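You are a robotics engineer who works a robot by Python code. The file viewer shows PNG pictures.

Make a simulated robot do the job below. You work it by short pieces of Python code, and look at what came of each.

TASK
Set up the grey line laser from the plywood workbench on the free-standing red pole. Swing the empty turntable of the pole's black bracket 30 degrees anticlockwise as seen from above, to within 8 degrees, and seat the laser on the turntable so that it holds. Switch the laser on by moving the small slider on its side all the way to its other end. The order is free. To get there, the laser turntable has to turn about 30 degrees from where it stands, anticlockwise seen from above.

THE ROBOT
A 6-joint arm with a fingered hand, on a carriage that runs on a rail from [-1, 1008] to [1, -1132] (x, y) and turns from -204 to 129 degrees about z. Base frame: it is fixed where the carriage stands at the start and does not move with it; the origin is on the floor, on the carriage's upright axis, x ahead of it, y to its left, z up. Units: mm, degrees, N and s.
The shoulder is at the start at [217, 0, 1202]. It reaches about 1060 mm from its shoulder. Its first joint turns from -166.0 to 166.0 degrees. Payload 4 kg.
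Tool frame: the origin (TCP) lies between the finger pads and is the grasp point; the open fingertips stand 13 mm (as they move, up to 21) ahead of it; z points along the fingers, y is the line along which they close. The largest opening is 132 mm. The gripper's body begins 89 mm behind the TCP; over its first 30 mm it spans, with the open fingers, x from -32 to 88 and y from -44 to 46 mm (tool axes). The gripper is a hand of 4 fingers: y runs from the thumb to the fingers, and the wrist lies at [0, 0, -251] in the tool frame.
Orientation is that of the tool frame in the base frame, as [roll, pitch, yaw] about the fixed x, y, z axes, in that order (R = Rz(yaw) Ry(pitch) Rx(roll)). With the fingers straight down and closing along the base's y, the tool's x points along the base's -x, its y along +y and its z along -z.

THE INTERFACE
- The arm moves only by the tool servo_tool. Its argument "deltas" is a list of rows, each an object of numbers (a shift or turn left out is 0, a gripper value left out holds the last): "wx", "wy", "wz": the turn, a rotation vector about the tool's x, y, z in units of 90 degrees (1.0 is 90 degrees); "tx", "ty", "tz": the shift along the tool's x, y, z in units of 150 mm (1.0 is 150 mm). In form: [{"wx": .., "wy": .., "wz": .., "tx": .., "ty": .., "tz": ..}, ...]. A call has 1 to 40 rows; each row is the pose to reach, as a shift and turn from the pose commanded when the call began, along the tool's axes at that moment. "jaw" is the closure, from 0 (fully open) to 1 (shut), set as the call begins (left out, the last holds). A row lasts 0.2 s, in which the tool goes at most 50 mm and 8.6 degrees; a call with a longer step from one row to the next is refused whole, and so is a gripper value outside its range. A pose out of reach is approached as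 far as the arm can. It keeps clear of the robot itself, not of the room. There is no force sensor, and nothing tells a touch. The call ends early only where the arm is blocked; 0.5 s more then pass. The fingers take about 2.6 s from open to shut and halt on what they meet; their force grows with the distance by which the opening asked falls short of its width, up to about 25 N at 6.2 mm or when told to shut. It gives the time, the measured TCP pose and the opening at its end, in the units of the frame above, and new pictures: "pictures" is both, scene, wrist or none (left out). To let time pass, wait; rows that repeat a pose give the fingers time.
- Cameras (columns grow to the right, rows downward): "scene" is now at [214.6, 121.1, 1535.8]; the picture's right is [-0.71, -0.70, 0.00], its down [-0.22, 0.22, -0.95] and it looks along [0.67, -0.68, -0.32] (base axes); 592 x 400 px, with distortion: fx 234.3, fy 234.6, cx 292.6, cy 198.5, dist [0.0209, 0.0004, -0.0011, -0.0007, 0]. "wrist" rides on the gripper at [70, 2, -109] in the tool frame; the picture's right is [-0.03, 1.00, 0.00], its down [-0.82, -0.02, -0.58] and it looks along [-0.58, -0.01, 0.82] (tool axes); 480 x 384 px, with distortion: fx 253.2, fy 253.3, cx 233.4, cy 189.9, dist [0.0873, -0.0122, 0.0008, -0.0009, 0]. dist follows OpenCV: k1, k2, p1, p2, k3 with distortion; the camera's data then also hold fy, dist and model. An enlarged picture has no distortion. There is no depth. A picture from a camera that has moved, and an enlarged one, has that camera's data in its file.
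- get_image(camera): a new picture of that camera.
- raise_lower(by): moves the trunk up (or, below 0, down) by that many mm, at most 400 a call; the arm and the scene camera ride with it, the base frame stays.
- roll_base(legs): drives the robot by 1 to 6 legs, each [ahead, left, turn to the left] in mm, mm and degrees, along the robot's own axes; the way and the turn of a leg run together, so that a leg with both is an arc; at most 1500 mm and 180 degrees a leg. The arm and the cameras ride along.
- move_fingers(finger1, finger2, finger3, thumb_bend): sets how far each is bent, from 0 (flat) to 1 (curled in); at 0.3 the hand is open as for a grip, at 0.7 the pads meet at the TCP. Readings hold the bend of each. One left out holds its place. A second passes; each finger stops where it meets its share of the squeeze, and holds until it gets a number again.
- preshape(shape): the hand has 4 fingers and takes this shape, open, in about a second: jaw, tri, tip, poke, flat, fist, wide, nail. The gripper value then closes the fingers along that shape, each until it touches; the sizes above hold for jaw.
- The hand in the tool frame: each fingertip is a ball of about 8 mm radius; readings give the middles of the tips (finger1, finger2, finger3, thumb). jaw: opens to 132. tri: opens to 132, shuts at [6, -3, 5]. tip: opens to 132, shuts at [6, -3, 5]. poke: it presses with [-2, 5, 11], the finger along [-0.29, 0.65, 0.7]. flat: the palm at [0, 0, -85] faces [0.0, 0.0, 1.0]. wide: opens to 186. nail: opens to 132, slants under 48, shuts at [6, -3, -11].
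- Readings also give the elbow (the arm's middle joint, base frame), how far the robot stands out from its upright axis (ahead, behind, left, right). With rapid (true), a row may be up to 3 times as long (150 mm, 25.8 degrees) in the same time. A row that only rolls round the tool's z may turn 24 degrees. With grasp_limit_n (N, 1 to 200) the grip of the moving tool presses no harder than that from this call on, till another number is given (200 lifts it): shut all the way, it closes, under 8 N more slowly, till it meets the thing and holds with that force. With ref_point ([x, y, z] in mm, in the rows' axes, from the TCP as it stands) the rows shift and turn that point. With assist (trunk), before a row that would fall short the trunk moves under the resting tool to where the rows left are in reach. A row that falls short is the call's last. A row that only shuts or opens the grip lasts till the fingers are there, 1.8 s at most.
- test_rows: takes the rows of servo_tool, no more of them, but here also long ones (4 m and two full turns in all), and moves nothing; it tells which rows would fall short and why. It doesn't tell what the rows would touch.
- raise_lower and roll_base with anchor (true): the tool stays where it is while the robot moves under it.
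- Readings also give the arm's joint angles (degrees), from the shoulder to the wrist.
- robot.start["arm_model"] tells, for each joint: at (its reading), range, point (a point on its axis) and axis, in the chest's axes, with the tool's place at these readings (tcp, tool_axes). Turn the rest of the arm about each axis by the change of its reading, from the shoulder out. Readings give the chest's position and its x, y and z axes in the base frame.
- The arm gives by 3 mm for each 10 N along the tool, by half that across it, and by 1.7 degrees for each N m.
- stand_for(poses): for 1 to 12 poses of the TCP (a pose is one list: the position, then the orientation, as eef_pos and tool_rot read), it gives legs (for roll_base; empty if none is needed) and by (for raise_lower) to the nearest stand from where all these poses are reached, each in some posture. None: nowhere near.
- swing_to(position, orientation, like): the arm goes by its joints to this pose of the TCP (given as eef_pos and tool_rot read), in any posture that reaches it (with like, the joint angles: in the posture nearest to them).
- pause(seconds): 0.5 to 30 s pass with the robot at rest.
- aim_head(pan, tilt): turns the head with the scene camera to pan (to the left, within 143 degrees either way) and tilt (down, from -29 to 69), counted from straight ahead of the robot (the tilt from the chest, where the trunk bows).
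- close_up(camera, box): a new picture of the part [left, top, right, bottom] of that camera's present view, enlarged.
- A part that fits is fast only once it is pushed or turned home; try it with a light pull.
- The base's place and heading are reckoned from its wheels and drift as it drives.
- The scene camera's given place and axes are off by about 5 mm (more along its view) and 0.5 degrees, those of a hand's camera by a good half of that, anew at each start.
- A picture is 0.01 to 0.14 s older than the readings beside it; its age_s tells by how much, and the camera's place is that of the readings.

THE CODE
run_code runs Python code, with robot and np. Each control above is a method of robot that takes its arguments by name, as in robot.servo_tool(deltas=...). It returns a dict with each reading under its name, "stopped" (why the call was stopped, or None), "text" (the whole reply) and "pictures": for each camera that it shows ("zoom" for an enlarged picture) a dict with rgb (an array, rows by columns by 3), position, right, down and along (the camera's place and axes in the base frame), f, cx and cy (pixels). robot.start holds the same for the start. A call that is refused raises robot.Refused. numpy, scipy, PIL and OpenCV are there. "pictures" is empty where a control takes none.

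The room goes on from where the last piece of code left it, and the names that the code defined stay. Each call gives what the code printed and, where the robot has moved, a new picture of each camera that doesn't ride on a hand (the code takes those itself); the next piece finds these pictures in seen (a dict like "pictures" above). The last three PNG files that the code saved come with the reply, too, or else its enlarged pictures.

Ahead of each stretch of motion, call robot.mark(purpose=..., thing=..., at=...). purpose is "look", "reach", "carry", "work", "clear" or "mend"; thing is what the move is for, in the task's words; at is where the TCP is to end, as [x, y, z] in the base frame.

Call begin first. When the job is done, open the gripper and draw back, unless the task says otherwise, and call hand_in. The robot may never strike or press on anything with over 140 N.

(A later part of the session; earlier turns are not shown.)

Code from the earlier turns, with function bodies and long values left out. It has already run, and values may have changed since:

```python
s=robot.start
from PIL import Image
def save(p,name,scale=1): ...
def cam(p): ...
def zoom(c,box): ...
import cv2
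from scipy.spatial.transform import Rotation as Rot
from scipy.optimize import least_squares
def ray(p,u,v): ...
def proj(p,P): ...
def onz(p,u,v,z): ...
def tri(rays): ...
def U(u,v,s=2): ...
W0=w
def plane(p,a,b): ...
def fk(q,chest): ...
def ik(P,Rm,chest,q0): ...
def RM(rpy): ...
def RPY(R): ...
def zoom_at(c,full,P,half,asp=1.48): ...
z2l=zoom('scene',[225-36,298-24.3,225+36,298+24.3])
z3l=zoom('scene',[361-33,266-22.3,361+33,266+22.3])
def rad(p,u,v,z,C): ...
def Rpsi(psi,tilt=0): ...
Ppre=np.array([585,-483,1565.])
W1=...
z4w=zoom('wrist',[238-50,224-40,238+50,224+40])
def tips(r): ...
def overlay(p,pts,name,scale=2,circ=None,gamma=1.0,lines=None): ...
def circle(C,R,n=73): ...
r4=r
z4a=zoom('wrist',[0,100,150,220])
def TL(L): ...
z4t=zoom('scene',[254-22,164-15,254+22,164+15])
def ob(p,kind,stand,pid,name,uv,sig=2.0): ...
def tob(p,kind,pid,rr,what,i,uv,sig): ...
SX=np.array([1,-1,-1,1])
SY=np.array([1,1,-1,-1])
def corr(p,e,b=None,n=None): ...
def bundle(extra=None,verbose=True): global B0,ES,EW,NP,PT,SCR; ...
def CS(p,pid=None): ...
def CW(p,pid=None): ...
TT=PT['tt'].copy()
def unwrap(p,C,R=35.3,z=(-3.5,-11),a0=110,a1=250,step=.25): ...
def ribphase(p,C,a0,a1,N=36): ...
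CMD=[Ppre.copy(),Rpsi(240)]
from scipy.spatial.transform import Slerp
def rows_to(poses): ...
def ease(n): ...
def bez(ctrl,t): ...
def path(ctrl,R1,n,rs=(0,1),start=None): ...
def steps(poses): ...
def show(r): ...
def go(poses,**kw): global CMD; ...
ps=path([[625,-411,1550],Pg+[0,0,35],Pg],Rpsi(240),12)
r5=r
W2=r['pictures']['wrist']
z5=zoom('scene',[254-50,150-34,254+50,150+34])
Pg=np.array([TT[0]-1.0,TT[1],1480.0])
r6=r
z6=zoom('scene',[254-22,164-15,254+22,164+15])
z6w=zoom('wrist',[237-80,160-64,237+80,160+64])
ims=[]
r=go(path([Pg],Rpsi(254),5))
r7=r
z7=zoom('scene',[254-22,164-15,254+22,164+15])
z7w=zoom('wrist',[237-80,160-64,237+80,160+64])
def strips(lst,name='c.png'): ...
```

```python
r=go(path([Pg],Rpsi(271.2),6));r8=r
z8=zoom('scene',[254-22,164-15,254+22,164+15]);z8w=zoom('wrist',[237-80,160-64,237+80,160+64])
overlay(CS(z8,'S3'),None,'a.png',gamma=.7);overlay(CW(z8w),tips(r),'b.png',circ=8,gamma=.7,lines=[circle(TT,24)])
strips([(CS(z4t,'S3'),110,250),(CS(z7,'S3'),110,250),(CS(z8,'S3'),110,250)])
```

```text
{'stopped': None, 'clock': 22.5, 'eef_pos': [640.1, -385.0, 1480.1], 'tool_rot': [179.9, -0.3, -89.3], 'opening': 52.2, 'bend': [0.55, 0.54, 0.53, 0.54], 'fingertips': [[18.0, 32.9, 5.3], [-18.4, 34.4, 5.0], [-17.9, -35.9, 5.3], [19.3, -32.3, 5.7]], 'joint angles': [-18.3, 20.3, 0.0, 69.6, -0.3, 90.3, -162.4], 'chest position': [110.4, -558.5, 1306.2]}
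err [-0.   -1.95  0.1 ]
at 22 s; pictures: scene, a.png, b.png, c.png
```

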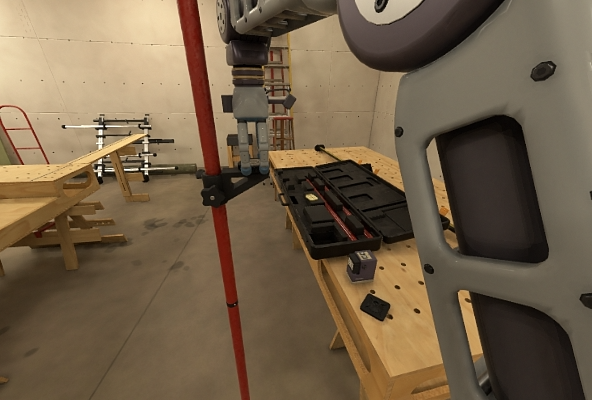

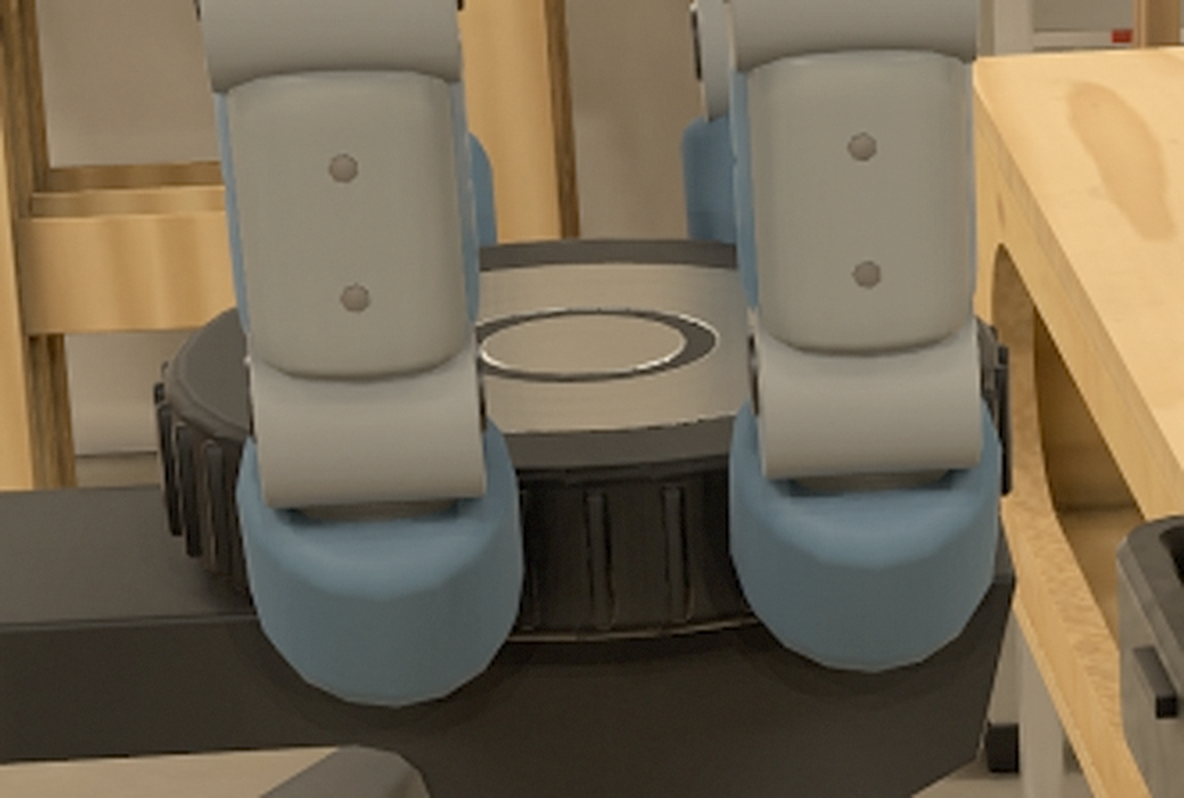

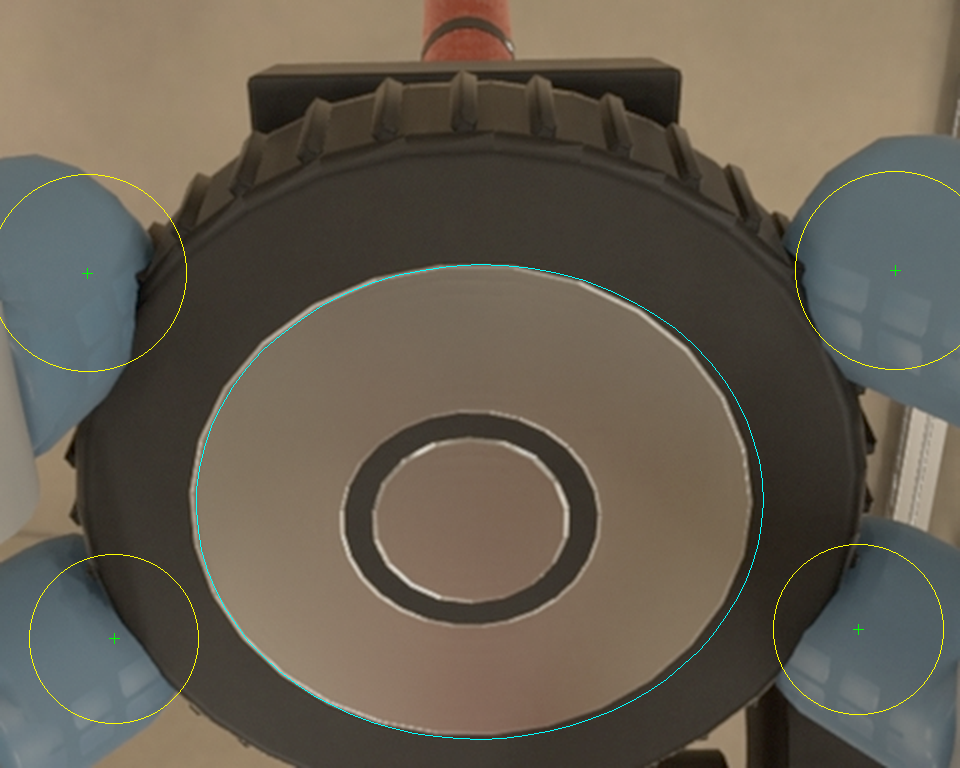

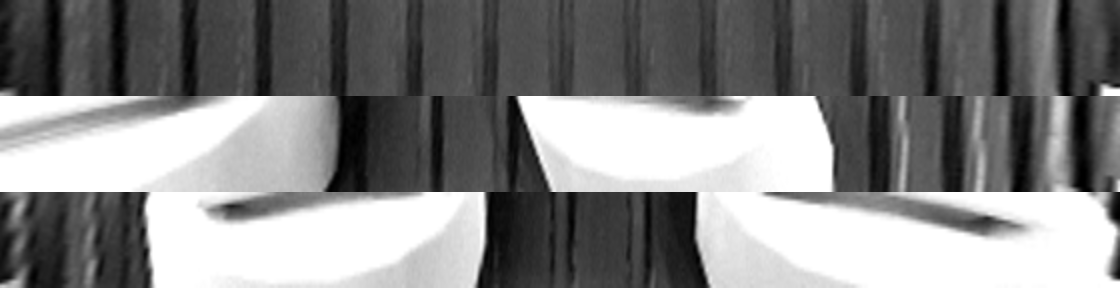

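```python
Pl=np.array([715,-760,1125.]);Rl=Rpsi(180,15)
robot.mark(purpose='clear',thing='turntable of the black bracket',at=(Pg+[0,0,0]).tolist())
r=go([(Pg,Rpsi(271.2))],jaw=0.33)
robot.mark(purpose='reach',thing='line laser',at=[762,-760,1048])
ps=path([Pg+[0,0,110],[640,-500,1600],[690,-760,1450],Pl],Rl,26,rs=(0.1,0.95));print(steps(ps))
for P,_ in ps[:12]:print(P)
t=robot.test_rows(deltas=rows_to(ps));print(t['text'])
assert 'every row is in reach' in t['text']
r=go(ps,jaw=0.0,pictures='wrist');r9=r
W9=r['pictures']['wrist'];save(W9,'a.png',2)
u,v=proj(CW(W9),[770,-760,1030])[0]
z9w=zoom('wrist',[u-100,v-80,u+100,v+80]);overlay(z9w,None,'b.png',gamma=.7)
u,v=proj(CW(W9),[747,-760,1040])[0]
z9s=zoom('wrist',[u-45,v-36,u+45,v+36]);overlay(z9s,None,'c.png',gamma=.55)
```

```text
{'stopped': None, 'clock': 24.2, 'eef_pos': [640.9, -382.5, 1480.2], 'tool_rot': [-180.0, 0.2, -88.8], 'opening': 85.7, 'bend': [0.44, 0.43, 0.43, 0.44], 'fingertips': [[18.2, 51.7, 4.6], [-18.0, 52.5, 5.4], [-18.5, -52.0, 5.4], [18.2, -52.2, 4.9]], 'joint angles': [-18.2, 20.2, 0.0, 69.4, 0.2, 90.3, -163.1], 'chest position': [110.0, -558.4, 1306.3]}
err [0.8  0.55 0.2 ]
(np.float64(40.65037513177806), np.float64(6.388417859146515))
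[ 640.11 -383.08 1482.75]
[ 640.11 -383.51 1490.81]
[ 640.14 -385.49 1503.76]
[ 640.34 -391.45 1520.5 ]
[ 641.07 -405.12 1537.74]
[ 642.83 -428.24 1549.3 ]
[ 645.7  -457.52 1551.81]
[ 649.46 -489.5  1546.22]
[ 653.89 -522.37 1534.14]
[ 658.86 -555.12 1516.7 ]
[ 664.19 -586.94 1494.73]
[ 669.77 -617.13 1468.92]
every row is in reach
fingertips at the last pose, as now bent (base frame): [[699.0, -708.0, 1116.0], [734.0, -708.0, 1125.0], [734.0, -812.0, 1125.0], [699.0, -812.0, 1116.0]]
{'stopped': None, 'clock': 29.8, 'eef_pos': [714.8, -760.3, 1124.5], 'tool_rot': [-179.9, 15.2, -179.8], 'opening': 132.0, 'bend': [0.3, 0.3, 0.3, 0.3], 'fingertips': [[18.0, 74.1, 5.9], [-17.5, 74.1, 4.7], [-18.6, -73.8, 5.5], [18.0, -74.2, 6.0]], 'joint angles': [20.4, 37.9, 0.0, 99.3, 10.8, 29.0, -119.4], 'chest position': [110.1, -558.4, 1306.3]}
err [-0.2 -0.3 -0.5]
at 30 s; pictures: scene, a.png, b.png, c.png
```

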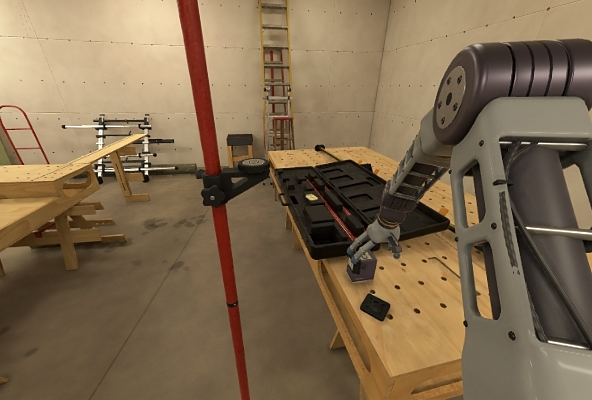

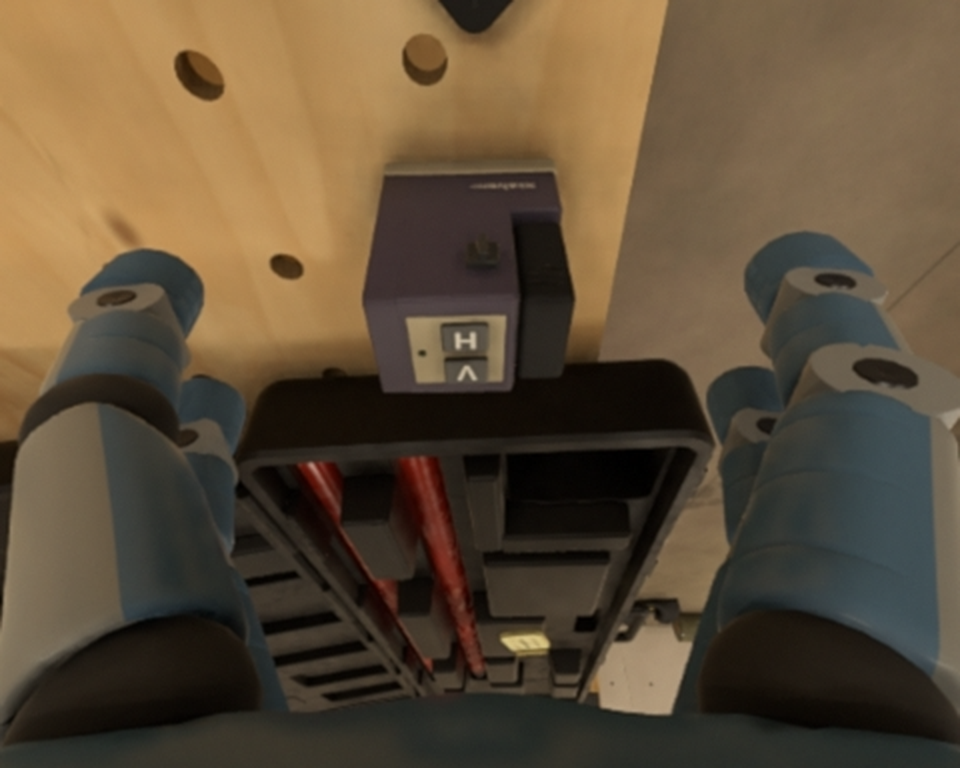

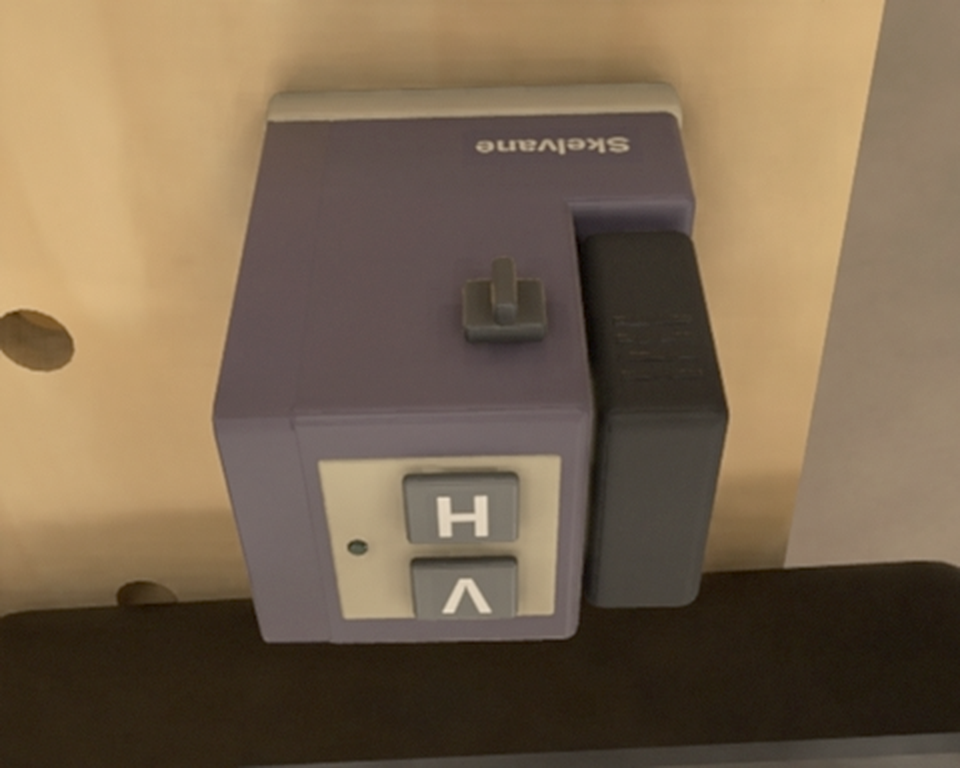

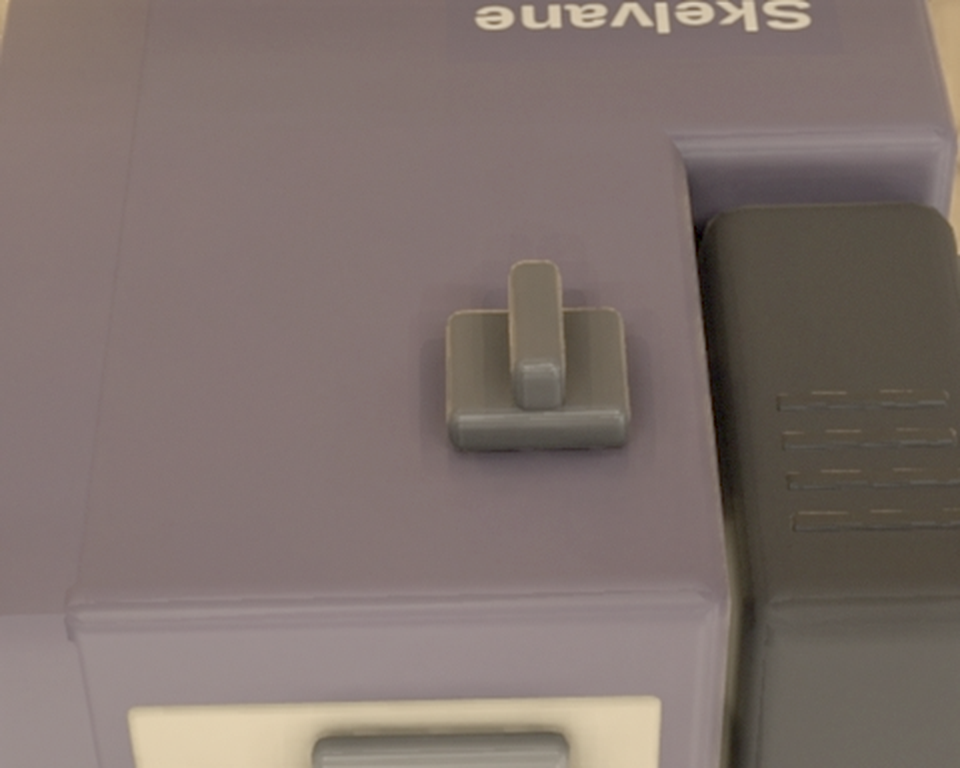

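```python
z9t=zoom('scene',[254-22,164-15,254+22,164+15])
strips([(CS(z4t,'S3'),110,250),(CS(z9t,'S3'),110,250)])
for k,q in dict(led=(358,547),kp_br=(560,455),kp_fr=(318,461),kp_bl=(554,614),kp_fl=(342,619)).items(): ob(z9w,'w',1,'W9',k,q)
ob(W9,'w',1,'W9','hole',(425,59),2)
# slider: centres of the ridge's outer top and bottom ends, corners of the plate
ob(z9s,'w',1,'W9','rt',(538,363),5);ob(z3l,'s',1,'S3','rt',(668,410),4);ob(z2l,'s',1,'S2','rt',(637,380),4)
ob(z9s,'w',1,'W9','rb',(535,264),5);ob(z3l,'s',1,'S3','rb',(659,458),4);ob(z2l,'s',1,'S2','rb',(642,430),4)
ob(z9s,'w',1,'W9','notch',(672,138),5);ob(z3l,'s',1,'S3','notch',(567,555),4);ob(z2l,'s',1,'S2','notch',(578,555),4)
bundle()
c9=CW(z9w,'W9');c9s=CW(z9s,'W9');c3=CS(z3l,'S3')
def onp(p,uv,ax,val):
    o,d=ray(p,*U(*uv));return o+d*(val-o[ax])/d[ax]
zt=np.mean([PT[k][2] for k in('kp_br','kp_fr','kp_bl','kp_fl')])
for q in[(214,415),(262,640),(577,636),(590,410),(400,412)]:print('top',q,onp(c9,q,2,zt-1))
for q in[(728,412),(698,600),(650,410),(650,606)]:print('batt',q,onp(c9,q,2,zt-5))
for q in[(275,93),(675,85),(470,87)]:print('base',q,onp(c9,q,2,PT['hole'][2]))
for q in[(447,315),(625,312),(450,412),(629,410)]:print('plate',q,onp(c9s,q,0,PT['notch'][0]-4))
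for q in[(460,449),(620,447)]:print('plate foot',q,onp(c9s,q,0,PT['notch'][0]))
for q in[(511,350),(564,350)]:print('ridge',q,onp(c9s,q,0,PT['rt'][0]+1))
print('case',onp(CW(W9,'W9'),(450,372),2,PT['hole'][2]),onp(CW(W9,'W9'),(450,440),2,PT['hole'][2]+60))
```

```text
scene [-3.33 -1.62  1.9  -0.46 -0.14 -0.45] [1.16 1.2  1.28 0.09 0.11 0.08] 
wrist [-1.22 -1.25 -2.24  0.03 -0.12 -0.01] [0.62 0.63 1.13 0.17 0.22 0.11] 
base [-0.7  -1.42 -0.01] screw [  8.75  69.94 -16.93] rms 0.36581510348043056
brk [ 623.56 -416.6  1464.7 ] [0.84 0.52 0.6 ]
brk2 [ 623.38 -314.57 1464.45] [0.95 0.71 0.63]
hole [ 704.94 -779.17  957.66] [1.33 0.89 1.58]
kp_bl [ 800.41 -746.51 1063.35] [1.48 0.73 1.35]
kp_br [ 759.14 -746.68 1063.01] [1.33 0.66 1.3 ]
kp_fl [ 801.25 -787.26 1062.64] [1.64 0.83 1.46]
kp_fr [ 759.4  -786.86 1063.19] [1.49 0.76 1.44]
lab_br [ 759.82 -717.34 1016.61] [1.43 0.85 1.5 ]
lab_tl [ 800.34 -717.31 1045.85] [1.51 0.87 1.45]
lab_tr [ 760.12 -717.37 1046.23] [1.42 0.83 1.43]
led [ 780.01 -782.16 1063.7 ] [1.54 0.77 1.42]
notch [ 750.68 -742.81 1001.43] [1.59 0.78 1.88]
rb [ 741.97 -755.39 1032.56] [1.54 0.72 1.78]
rt [ 741.77 -755.43 1045.46] [1.56 0.7  1.75]
tt [ 641.29 -383.06 1480.53] [0.84 0.52 0.57]
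top (214, 415) [ 749.82 -802.66 1062.05]
top (262, 640) [ 808.33 -803.84 1062.05]
top (577, 636) [ 808.75 -741.65 1062.05]
top (590, 410) [ 750.35 -742.2  1062.05]
top (400, 412) [ 749.97 -772.7  1062.05]
batt (728, 412) [ 754.89 -718.94 1058.05]
batt (698, 600) [ 803.12 -718.07 1058.05]
batt (650, 410) [ 754.12 -731.86 1058.05]
batt (650, 606) [ 804.7  -727.27 1058.05]
base (275, 93) [ 750.57 -803.01  957.66]
base (675, 85) [ 750.95 -717.06  957.66]
base (470, 87) [ 750.29 -761.01  957.66]
plate (447, 315) [ 746.68 -762.35 1032.28]
plate (625, 312) [ 746.68 -748.29 1032.39]
plate (450, 412) [ 746.68 -762.14 1044.59]
plate (629, 410) [ 746.68 -748.52 1044.8 ]
plate foot (460, 449) [ 750.68 -761.46 1043.98]
plate foot (620, 447) [ 750.68 -749.08 1044.14]
ridge (511, 350) [ 742.77 -757.42 1042.34]
ridge (564, 350) [ 742.77 -753.42 1042.48]
case [ 917.07 -779.14  957.66] [ 920.66 -778.15 1017.66]
at 30 s; pictures: c.png
```

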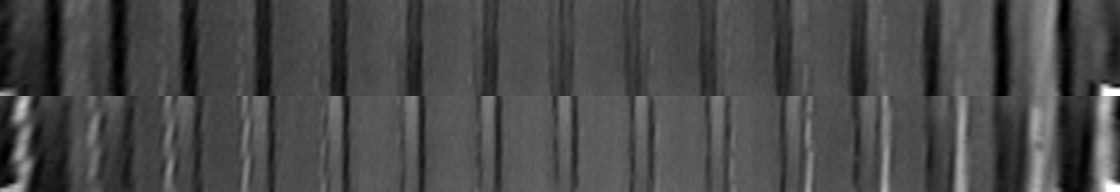

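```python
Ps=np.array([755.3,-769,1047.8])
robot.mark(purpose='reach',thing='line laser and its slider',at=Ps.tolist())
ps=path([Ps+[-8,0,30],Ps],Rl,8);print(steps(ps))
r=go(ps,pictures='wrist');r10=r
W10=r['pictures']['wrist']
z10w=zoom('wrist',[100,20,380,244])
z10=zoom('scene',[361-40,258-27,361+40,258+27])
LB=np.array([[750.4,-717,958],[750.4,-803,958],[750.4,-803,1063],[750.4,-742.5,1063],[750.4,-742.5,1001.4],[750.4,-717,1001.4],[750.4,-717,958]])
pts=np.vstack([PT[k] for k in('rt','rb','notch','led','kp_br','kp_fr','kp_bl','kp_fl')])
overlay(CW(z10w),pts,'a.png',gamma=.7,lines=[LB]);overlay(CS(z10,'S3'),tips(r),'b.png',circ=8,gamma=.7,lines=[LB]);overlay(CW(W10),tips(r),'c.png',circ=8)
```

```text
(np.float64(16.495303924452497), np.float64(4.8387542665371815e-15))
{'stopped': None, 'clock': 31.9, 'eef_pos': [755.4, -767.6, 1047.0], 'tool_rot': [-179.9, 15.2, -179.8], 'opening': 132.0, 'bend': [0.3, 0.3, 0.3, 0.3], 'fingertips': [[18.0, 74.1, 5.9], [-17.5, 74.1, 4.7], [-18.6, -73.8, 5.5], [18.0, -74.2, 6.0]], 'joint angles': [19.8, 49.0, 0.0, 91.2, 11.7, 25.9, -119.9], 'chest position': [110.1, -558.4, 1306.3]}
err [ 0.1  1.4 -0.8]
at 32 s; pictures: scene, a.png, b.png, c.png
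```

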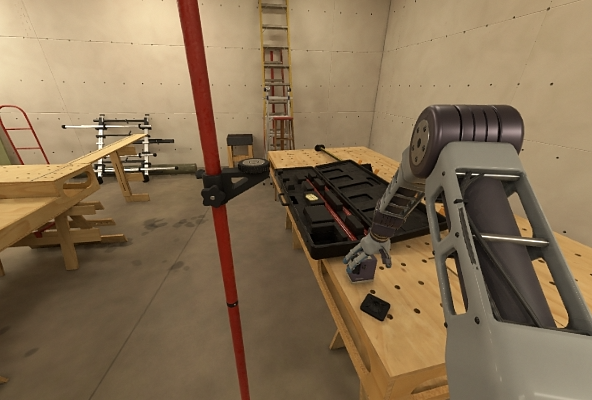

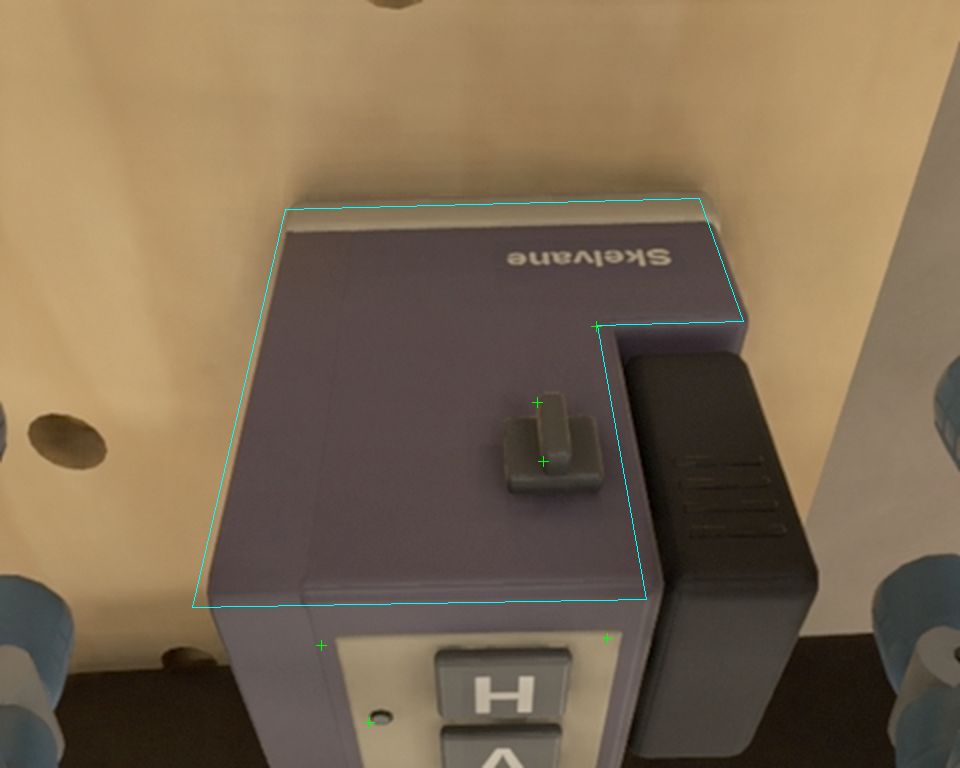

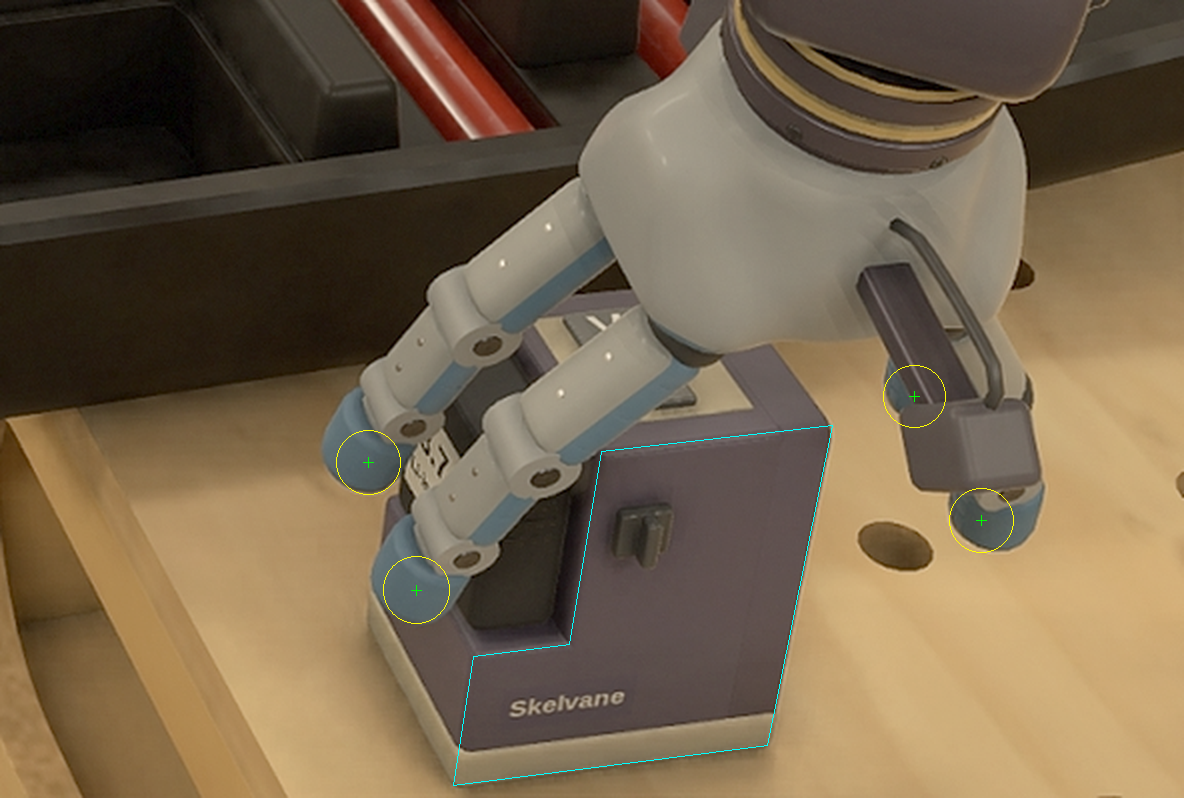

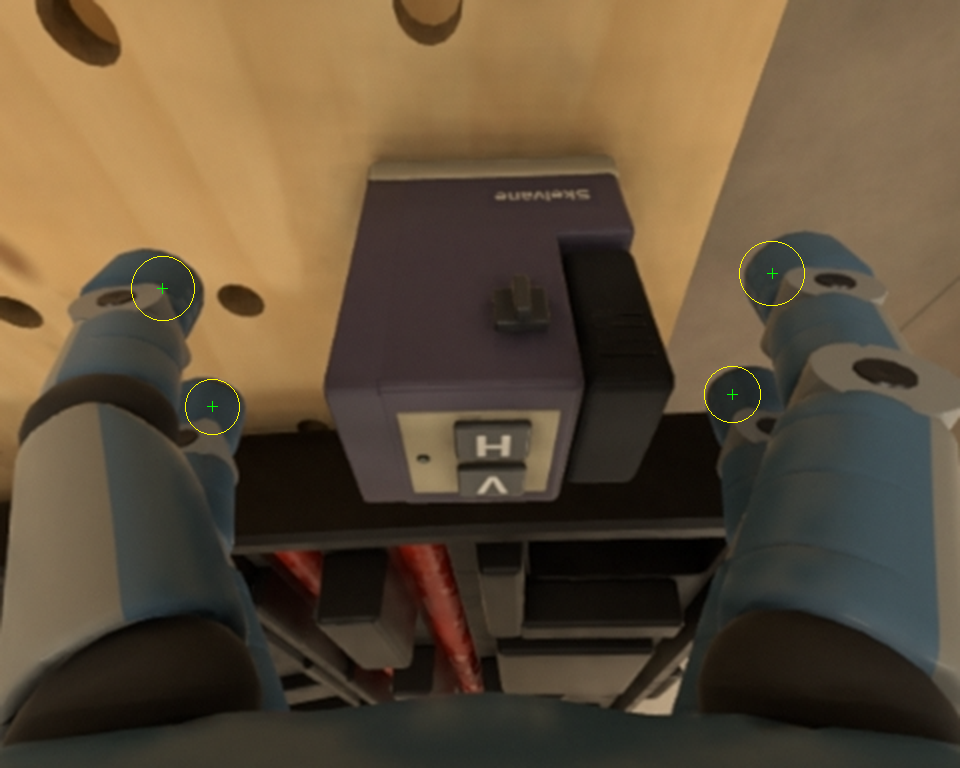

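```python
def camtool(p,rr):
    R=RM(rr['tool_rot']);E=np.array(rr['eef_pos']);M=np.c_[p['right'],p['down'],p['along']]
    return R.T@(p['position']-E),R.T@M
for n,p,rr in[('0',W0,s),('1',W1,r4),('4a',z4a,r4),('2',W2,r5),('6',r6['pictures']['wrist'],r6),('6z',z6w,r6),('7z',z7w,r7),('8z',z8w,r8),('9',W9,r9),('9z',z9w,r9),('10',W10,r10),('10z',z10w,r10)]:
    t,M=camtool(p,rr);print(n,t,Rot.from_matrix(M).as_rotvec(degrees=True),p['position'])
rr=robot.get_image(camera='wrist');print({k:v for k,v in rr.items() if k not in('pictures','text')}, rr['pictures']['wrist']['position'])
```

```text
0 [  69.75    2.26 -108.52] [-27.46 -28.11  88.29] [ 106.9 -389.6 1095.9]
1 [  69.2     1.72 -108.96] [-27.52 -28.05  88.29] [ 548.8 -541.9 1674.4]
4a [  69.2     1.72 -108.96] [-27.52 -28.05  88.29] [ 548.8 -541.9 1674.4]
2 [  69.97    2.08 -108.84] [-27.54 -28.06  88.16] [ 605.8 -442.  1596.5]
6 [  68.44    1.1  -111.36] [-27.36 -28.15  88.37] [ 604.8 -442.8 1590.3]
6z [  68.44    1.1  -111.36] [-27.36 -28.15  88.37] [ 604.8 -442.8 1590.3]
7z [  69.      0.34 -108.68] [-27.37 -27.98  88.33] [ 619.9 -450.3 1587.7]
8z [  68.87    0.42 -108.14] [-27.46 -28.09  88.3 ] [ 640.7 -453.3 1588.6]
9 [  68.07    2.24 -109.48] [-27.32 -28.17  88.29] [ 620.4 -758.2 1212.3]
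9z [  68.07    2.24 -109.48] [-27.32 -28.17  88.29] [ 620.4 -758.2 1212.3]
10 [  69.11    3.34 -110.59] [-27.37 -28.04  88.35] [ 659.7 -764.4 1135.6]
10z [  69.11    3.34 -110.59] [-27.37 -28.04  88.35] [ 659.7 -764.4 1135.6]
{'stopped': None, 'taken': ''} [ 659.7 -764.4 1135.6]
at 32 s; pictures: none, as the robot has not moved
```

```python
z10k=zoom('wrist',[185,125,305,255]);overlay(z10k,None,'a.png',gamma=.6)
z10s=zoom('scene',[361-22,262-15,361+22,262+15]);overlay(z10s,None,'b.png',gamma=.6)
print(z10k['rgb'].shape)
```

```text
(384, 480, 3)
at 32 s; pictures: a.png, b.png
```

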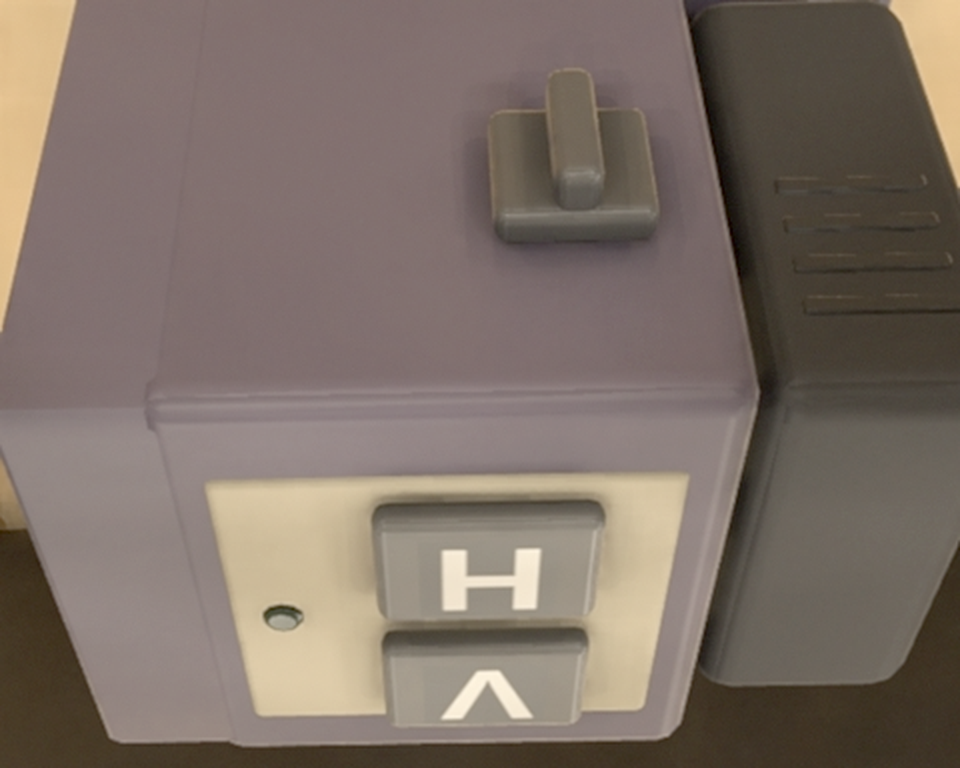

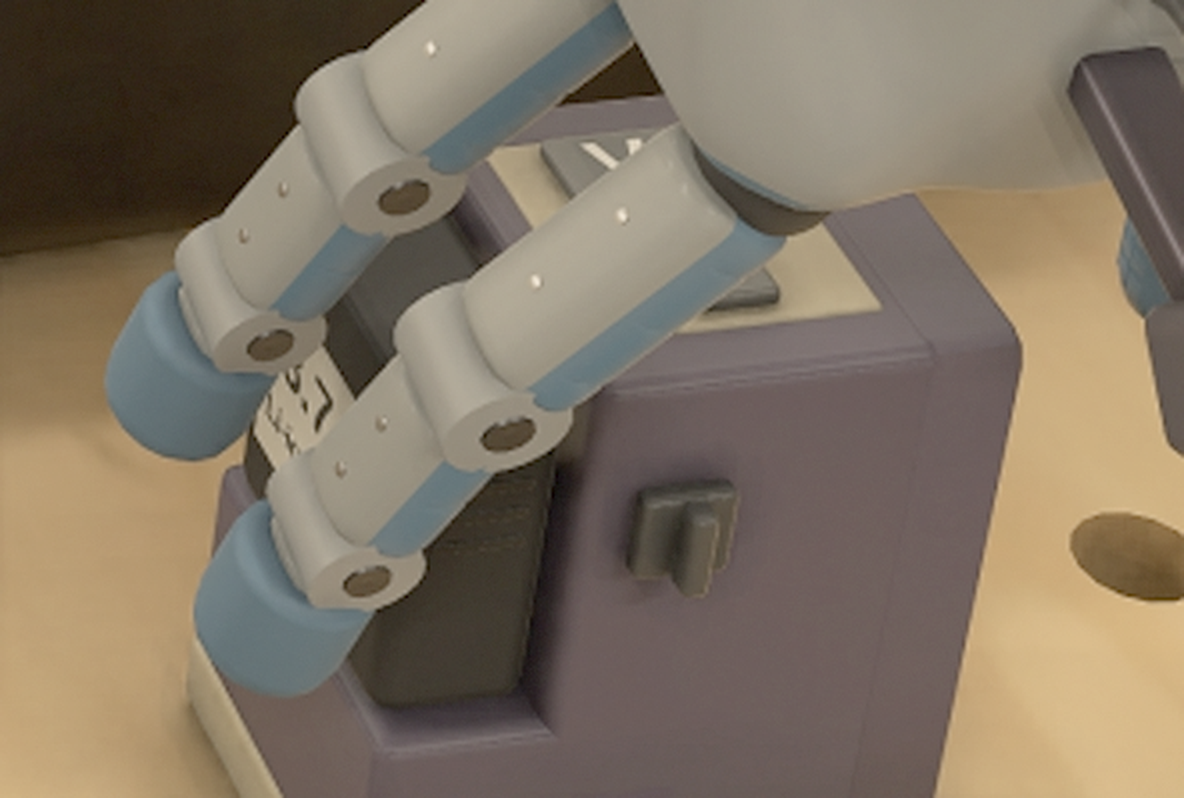

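```python
tc,Mc=camtool(W1,r4)
def WT(p):
    q=dict(p);q.update(position=tc,right=Mc[:,0],down=Mc[:,1],along=Mc[:,2]);return corr(q,EW)
def WB(p,E,R):
    q=WT(p);q.update(position=R@q['position']+E,right=R@q['right'],down=R@q['down'],along=R@q['along']);return q
o10=[(z10k,'kp_fr',(205,482)),(z10k,'kp_br',(690,473)),(z10k,'kp_fl',(256,717)),(z10k,'kp_bl',(644,707)),(z10k,'led',(283,618)),(z10k,'rt',(580,172)),(z10k,'rb',(570,72)),(z10w,'notch',(610,325))]
R10=RM(r10['tool_rot'])
def f(x):
    R=Rot.from_rotvec(np.radians(x[3:])).as_matrix()@R10
    return np.r_[np.ravel([(proj(WB(p,x[:3],R),PT[n])[0]-U(*uv))/(1.5 if n[:2]=='kp' else 3) for p,n,uv in o10]),x[3:]/.25]
sol=least_squares(f,np.r_[r10['eef_pos'],0,0,0]);print(sol.x,sol.fun)
E10=sol.x[:3];R10f=Rot.from_rotvec(np.radians(sol.x[3:])).as_matrix()@R10
print('tips in laser-model frame',np.array(r10['fingertips'])@R10f.T+E10)
# head camera check with finger screws
c=CS(z10s,'S3')
for i,uv in[(0,(367,581)),(1,(270,345))]:
    L=np.array([18.2*SX[i]+SCR[0],SCR[1]*SY[i],SCR[2]]);print(i,(proj(c,R10f@L+E10)[0]+.5)*2-.5,uv)
for n,uv in[('kp_fr',(883,308)),('rt',(705,517)),('rb',(694,594))]: print(n,(proj(c,PT[n])[0]+.5)*2-.5,uv)
print('px per mm',c['f']*2/((PT['rt']-c['position'])@c['along']))
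```

```text
[ 755.78 -768.23 1048.98    0.03    0.07   -0.06] [ 0.29  0.72  0.   -0.42 -0.66 -1.17  0.23  0.85  0.17 -0.22  0.17  0.19 -0.02  0.29 -0.44 -0.85  0.11  0.29 -0.24]
tips in laser-model frame [[ 739.79 -694.17 1038.49]
 [ 773.75 -694.09 1048.92]
 [ 775.32 -841.99 1048.61]
 [ 740.11 -842.47 1038.58]]
0 [368.99 579.48] (367, 581)
1 [274.12 346.34] (270, 345)
kp_fr [882.59 307.97] (883, 308)
rt [707.69 520.56] (705, 517)
rb [693.64 593.  ] (694, 594)
px per mm 7.3599518183586214
at 32 s; pictures: none, as the robot has not moved
```

```python
robot.mark(purpose='work',thing='slider of the line laser',at=Ps.tolist())
r=go([(Ps,Rl)],grasp_limit_n=200)
r=robot.move_fingers(finger1=0.565,finger2=0.46,finger3=0.56);show(r);r11=r
def look_slider(r):
    a=zoom('wrist',[140,70,350,238]);b=zoom('scene',[361-22,262-15,361+22,262+15])
    overlay(WT(a),np.array(r['fingertips']),'a.png',circ=8,gamma=.6);overlay(b,None,'b.png',gamma=.6);return a,b
z11,z11s=look_slider(r)
```

```text
{'stopped': None, 'clock': 32.2, 'eef_pos': [755.1, -768.0, 1047.3], 'tool_rot': [-179.9, 15.2, -179.9], 'opening': 132.0, 'bend': [0.3, 0.3, 0.3, 0.3], 'fingertips': [[18.0, 74.1, 5.9], [-17.5, 74.1, 4.7], [-18.6, -73.8, 5.5], [18.0, -74.2, 6.0]], 'joint angles': [19.9, 49.0, 0.0, 91.2, 11.7, 25.9, -119.9], 'chest position': [110.0, -558.4, 1306.3]}
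err [-0.2  1.  -0.5]
{'stopped': None, 'clock': 33.5, 'eef_pos': [755.1, -767.9, 1047.2], 'tool_rot': [-179.9, 15.2, -179.8], 'opening': 101.3, 'bend': [0.48, 0.4, 0.48, 0.31], 'fingertips': [[18.7, 43.0, 9.6], [-18.9, 58.1, 7.5], [-18.2, -44.0, 9.7], [18.0, -74.2, 6.0]], 'joint angles': [19.9, 49.0, 0.0, 91.2, 11.7, 25.9, -119.9], 'chest position': [110.1, -558.3, 1306.3]}
at 33 s; pictures: scene, a.png, b.png
```

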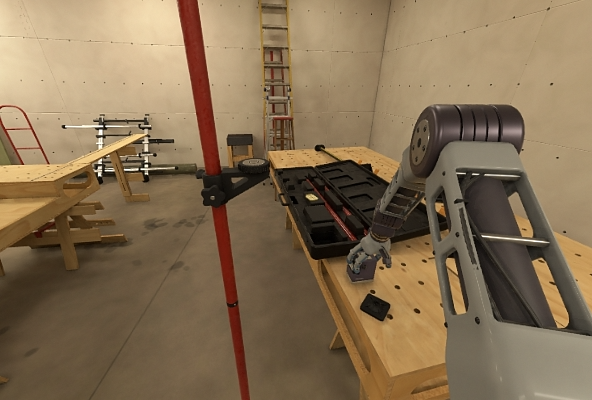

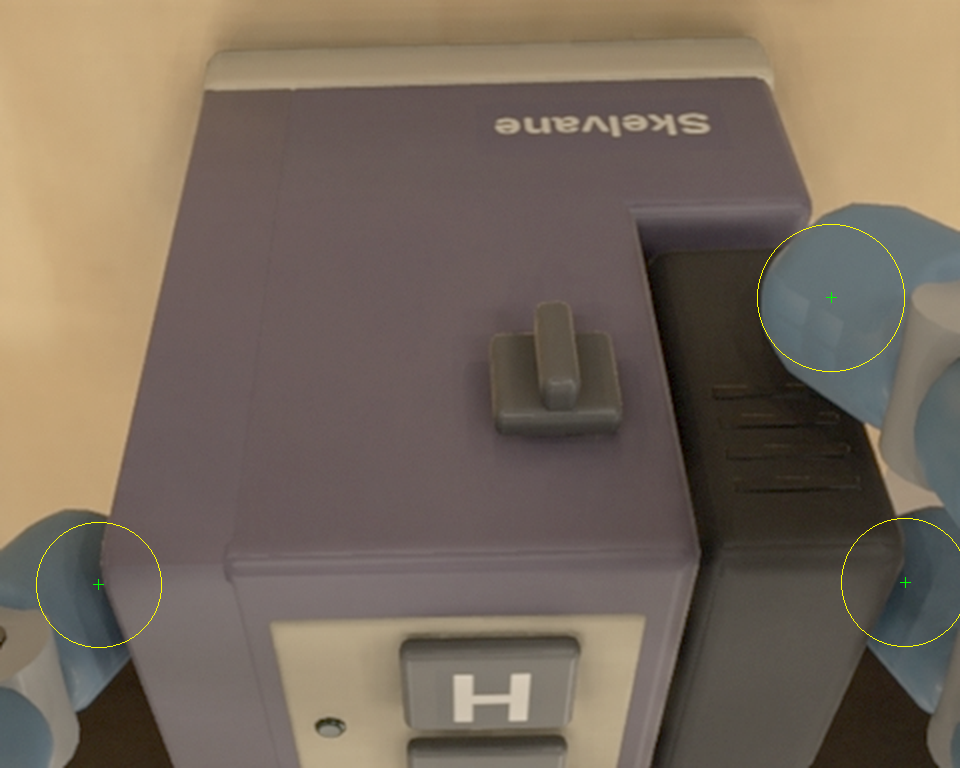

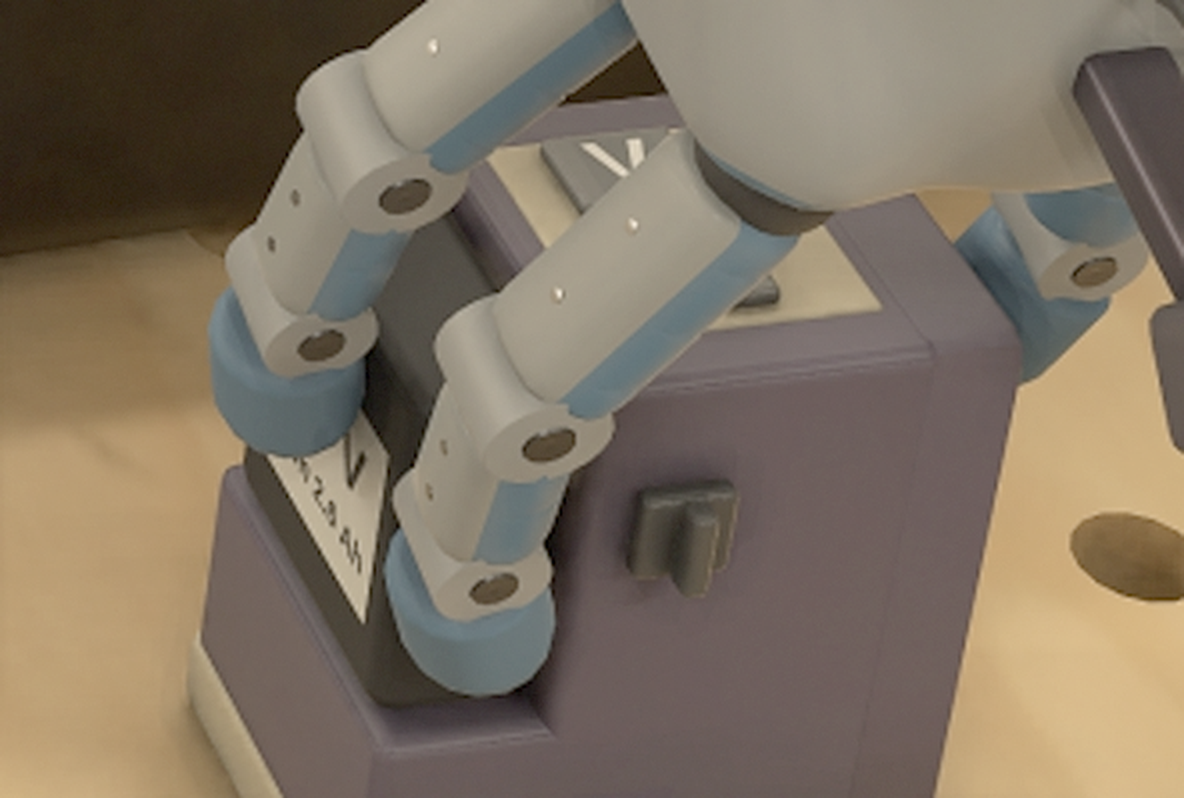

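```python
r=robot.pause(seconds=0.5);show(r);r12=r
z12,z12s=look_slider(r)
print(np.array(r['fingertips'])@R10f.T+E10)
```

```text
{'stopped': None, 'clock': 34.0, 'eef_pos': [755.2, -767.8, 1046.7], 'tool_rot': [-179.9, 15.1, -179.8], 'opening': 94.7, 'bend': [0.53, 0.4, 0.48, 0.32], 'fingertips': [[18.3, 36.0, 7.0], [-17.7, 56.9, 6.8], [-18.3, -43.4, 9.0], [18.0, -74.2, 6.0]], 'joint angles': [19.8, 49.0, 0.0, 91.2, 11.6, 25.9, -119.8], 'chest position': [110.1, -558.3, 1306.2]}
[[ 739.87 -732.27 1037.4 ]
 [ 774.53 -711.29 1046.96]
 [ 775.88 -811.59 1045.12]
 [ 740.11 -842.47 1038.58]]
at 34 s; pictures: scene, a.png, b.png
```

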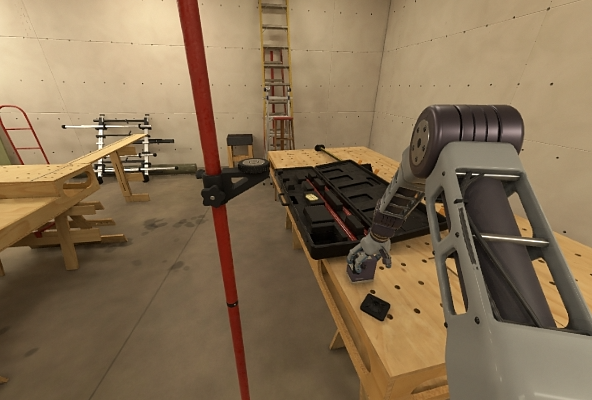

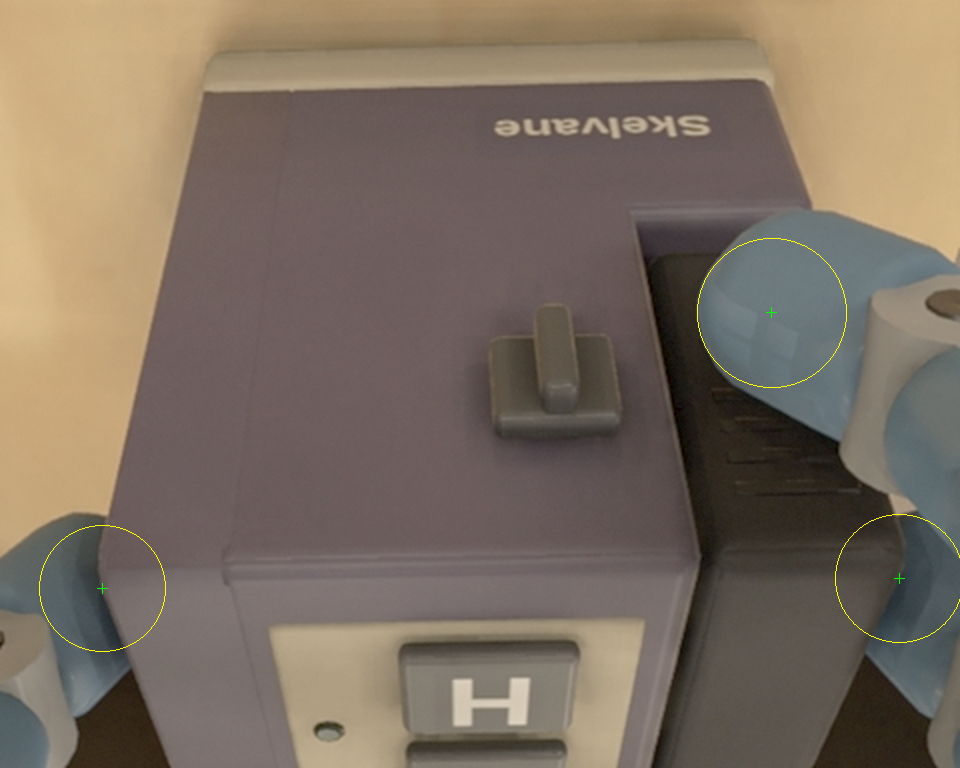

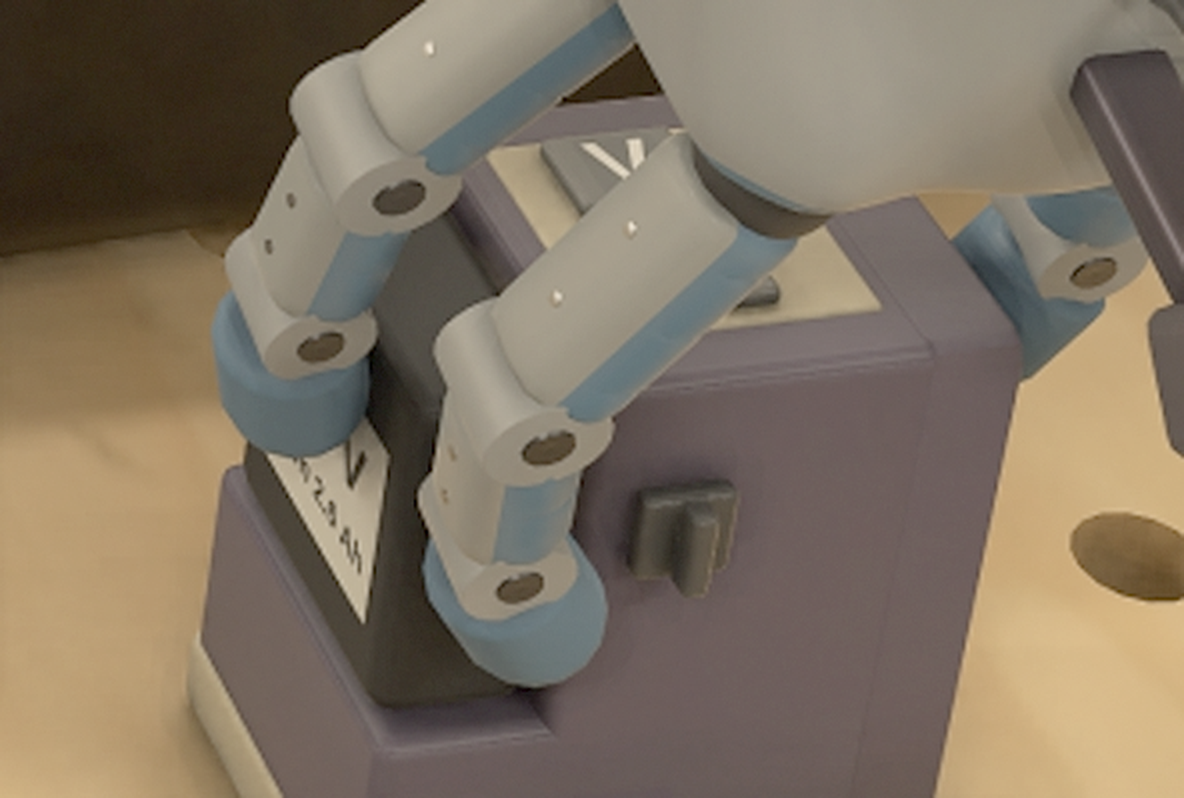

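```python
r=robot.move_fingers(finger1=0.67);show(r);r13=r
z13,z13s=look_slider(r)
print(np.array(r['fingertips'])@R10f.T+E10)
```

```text
{'stopped': None, 'clock': 35.3, 'eef_pos': [754.7, -769.4, 1047.4], 'tool_rot': [-179.9, 15.1, -179.8], 'opening': 69.2, 'bend': [0.68, 0.41, 0.48, 0.32], 'fingertips': [[17.9, 9.7, 5.8], [-18.0, 56.5, 5.6], [-18.3, -43.4, 9.0], [18.0, -74.2, 6.0]], 'joint angles': [19.9, 49.0, 0.0, 91.2, 11.6, 25.9, -119.9], 'chest position': [110.1, -558.4, 1306.3]}
[[ 739.99 -758.57 1038.7 ]
 [ 774.5  -711.69 1048.2 ]
 [ 775.88 -811.59 1045.12]
 [ 740.11 -842.47 1038.58]]
at 35 s; pictures: scene, a.png, b.png
```

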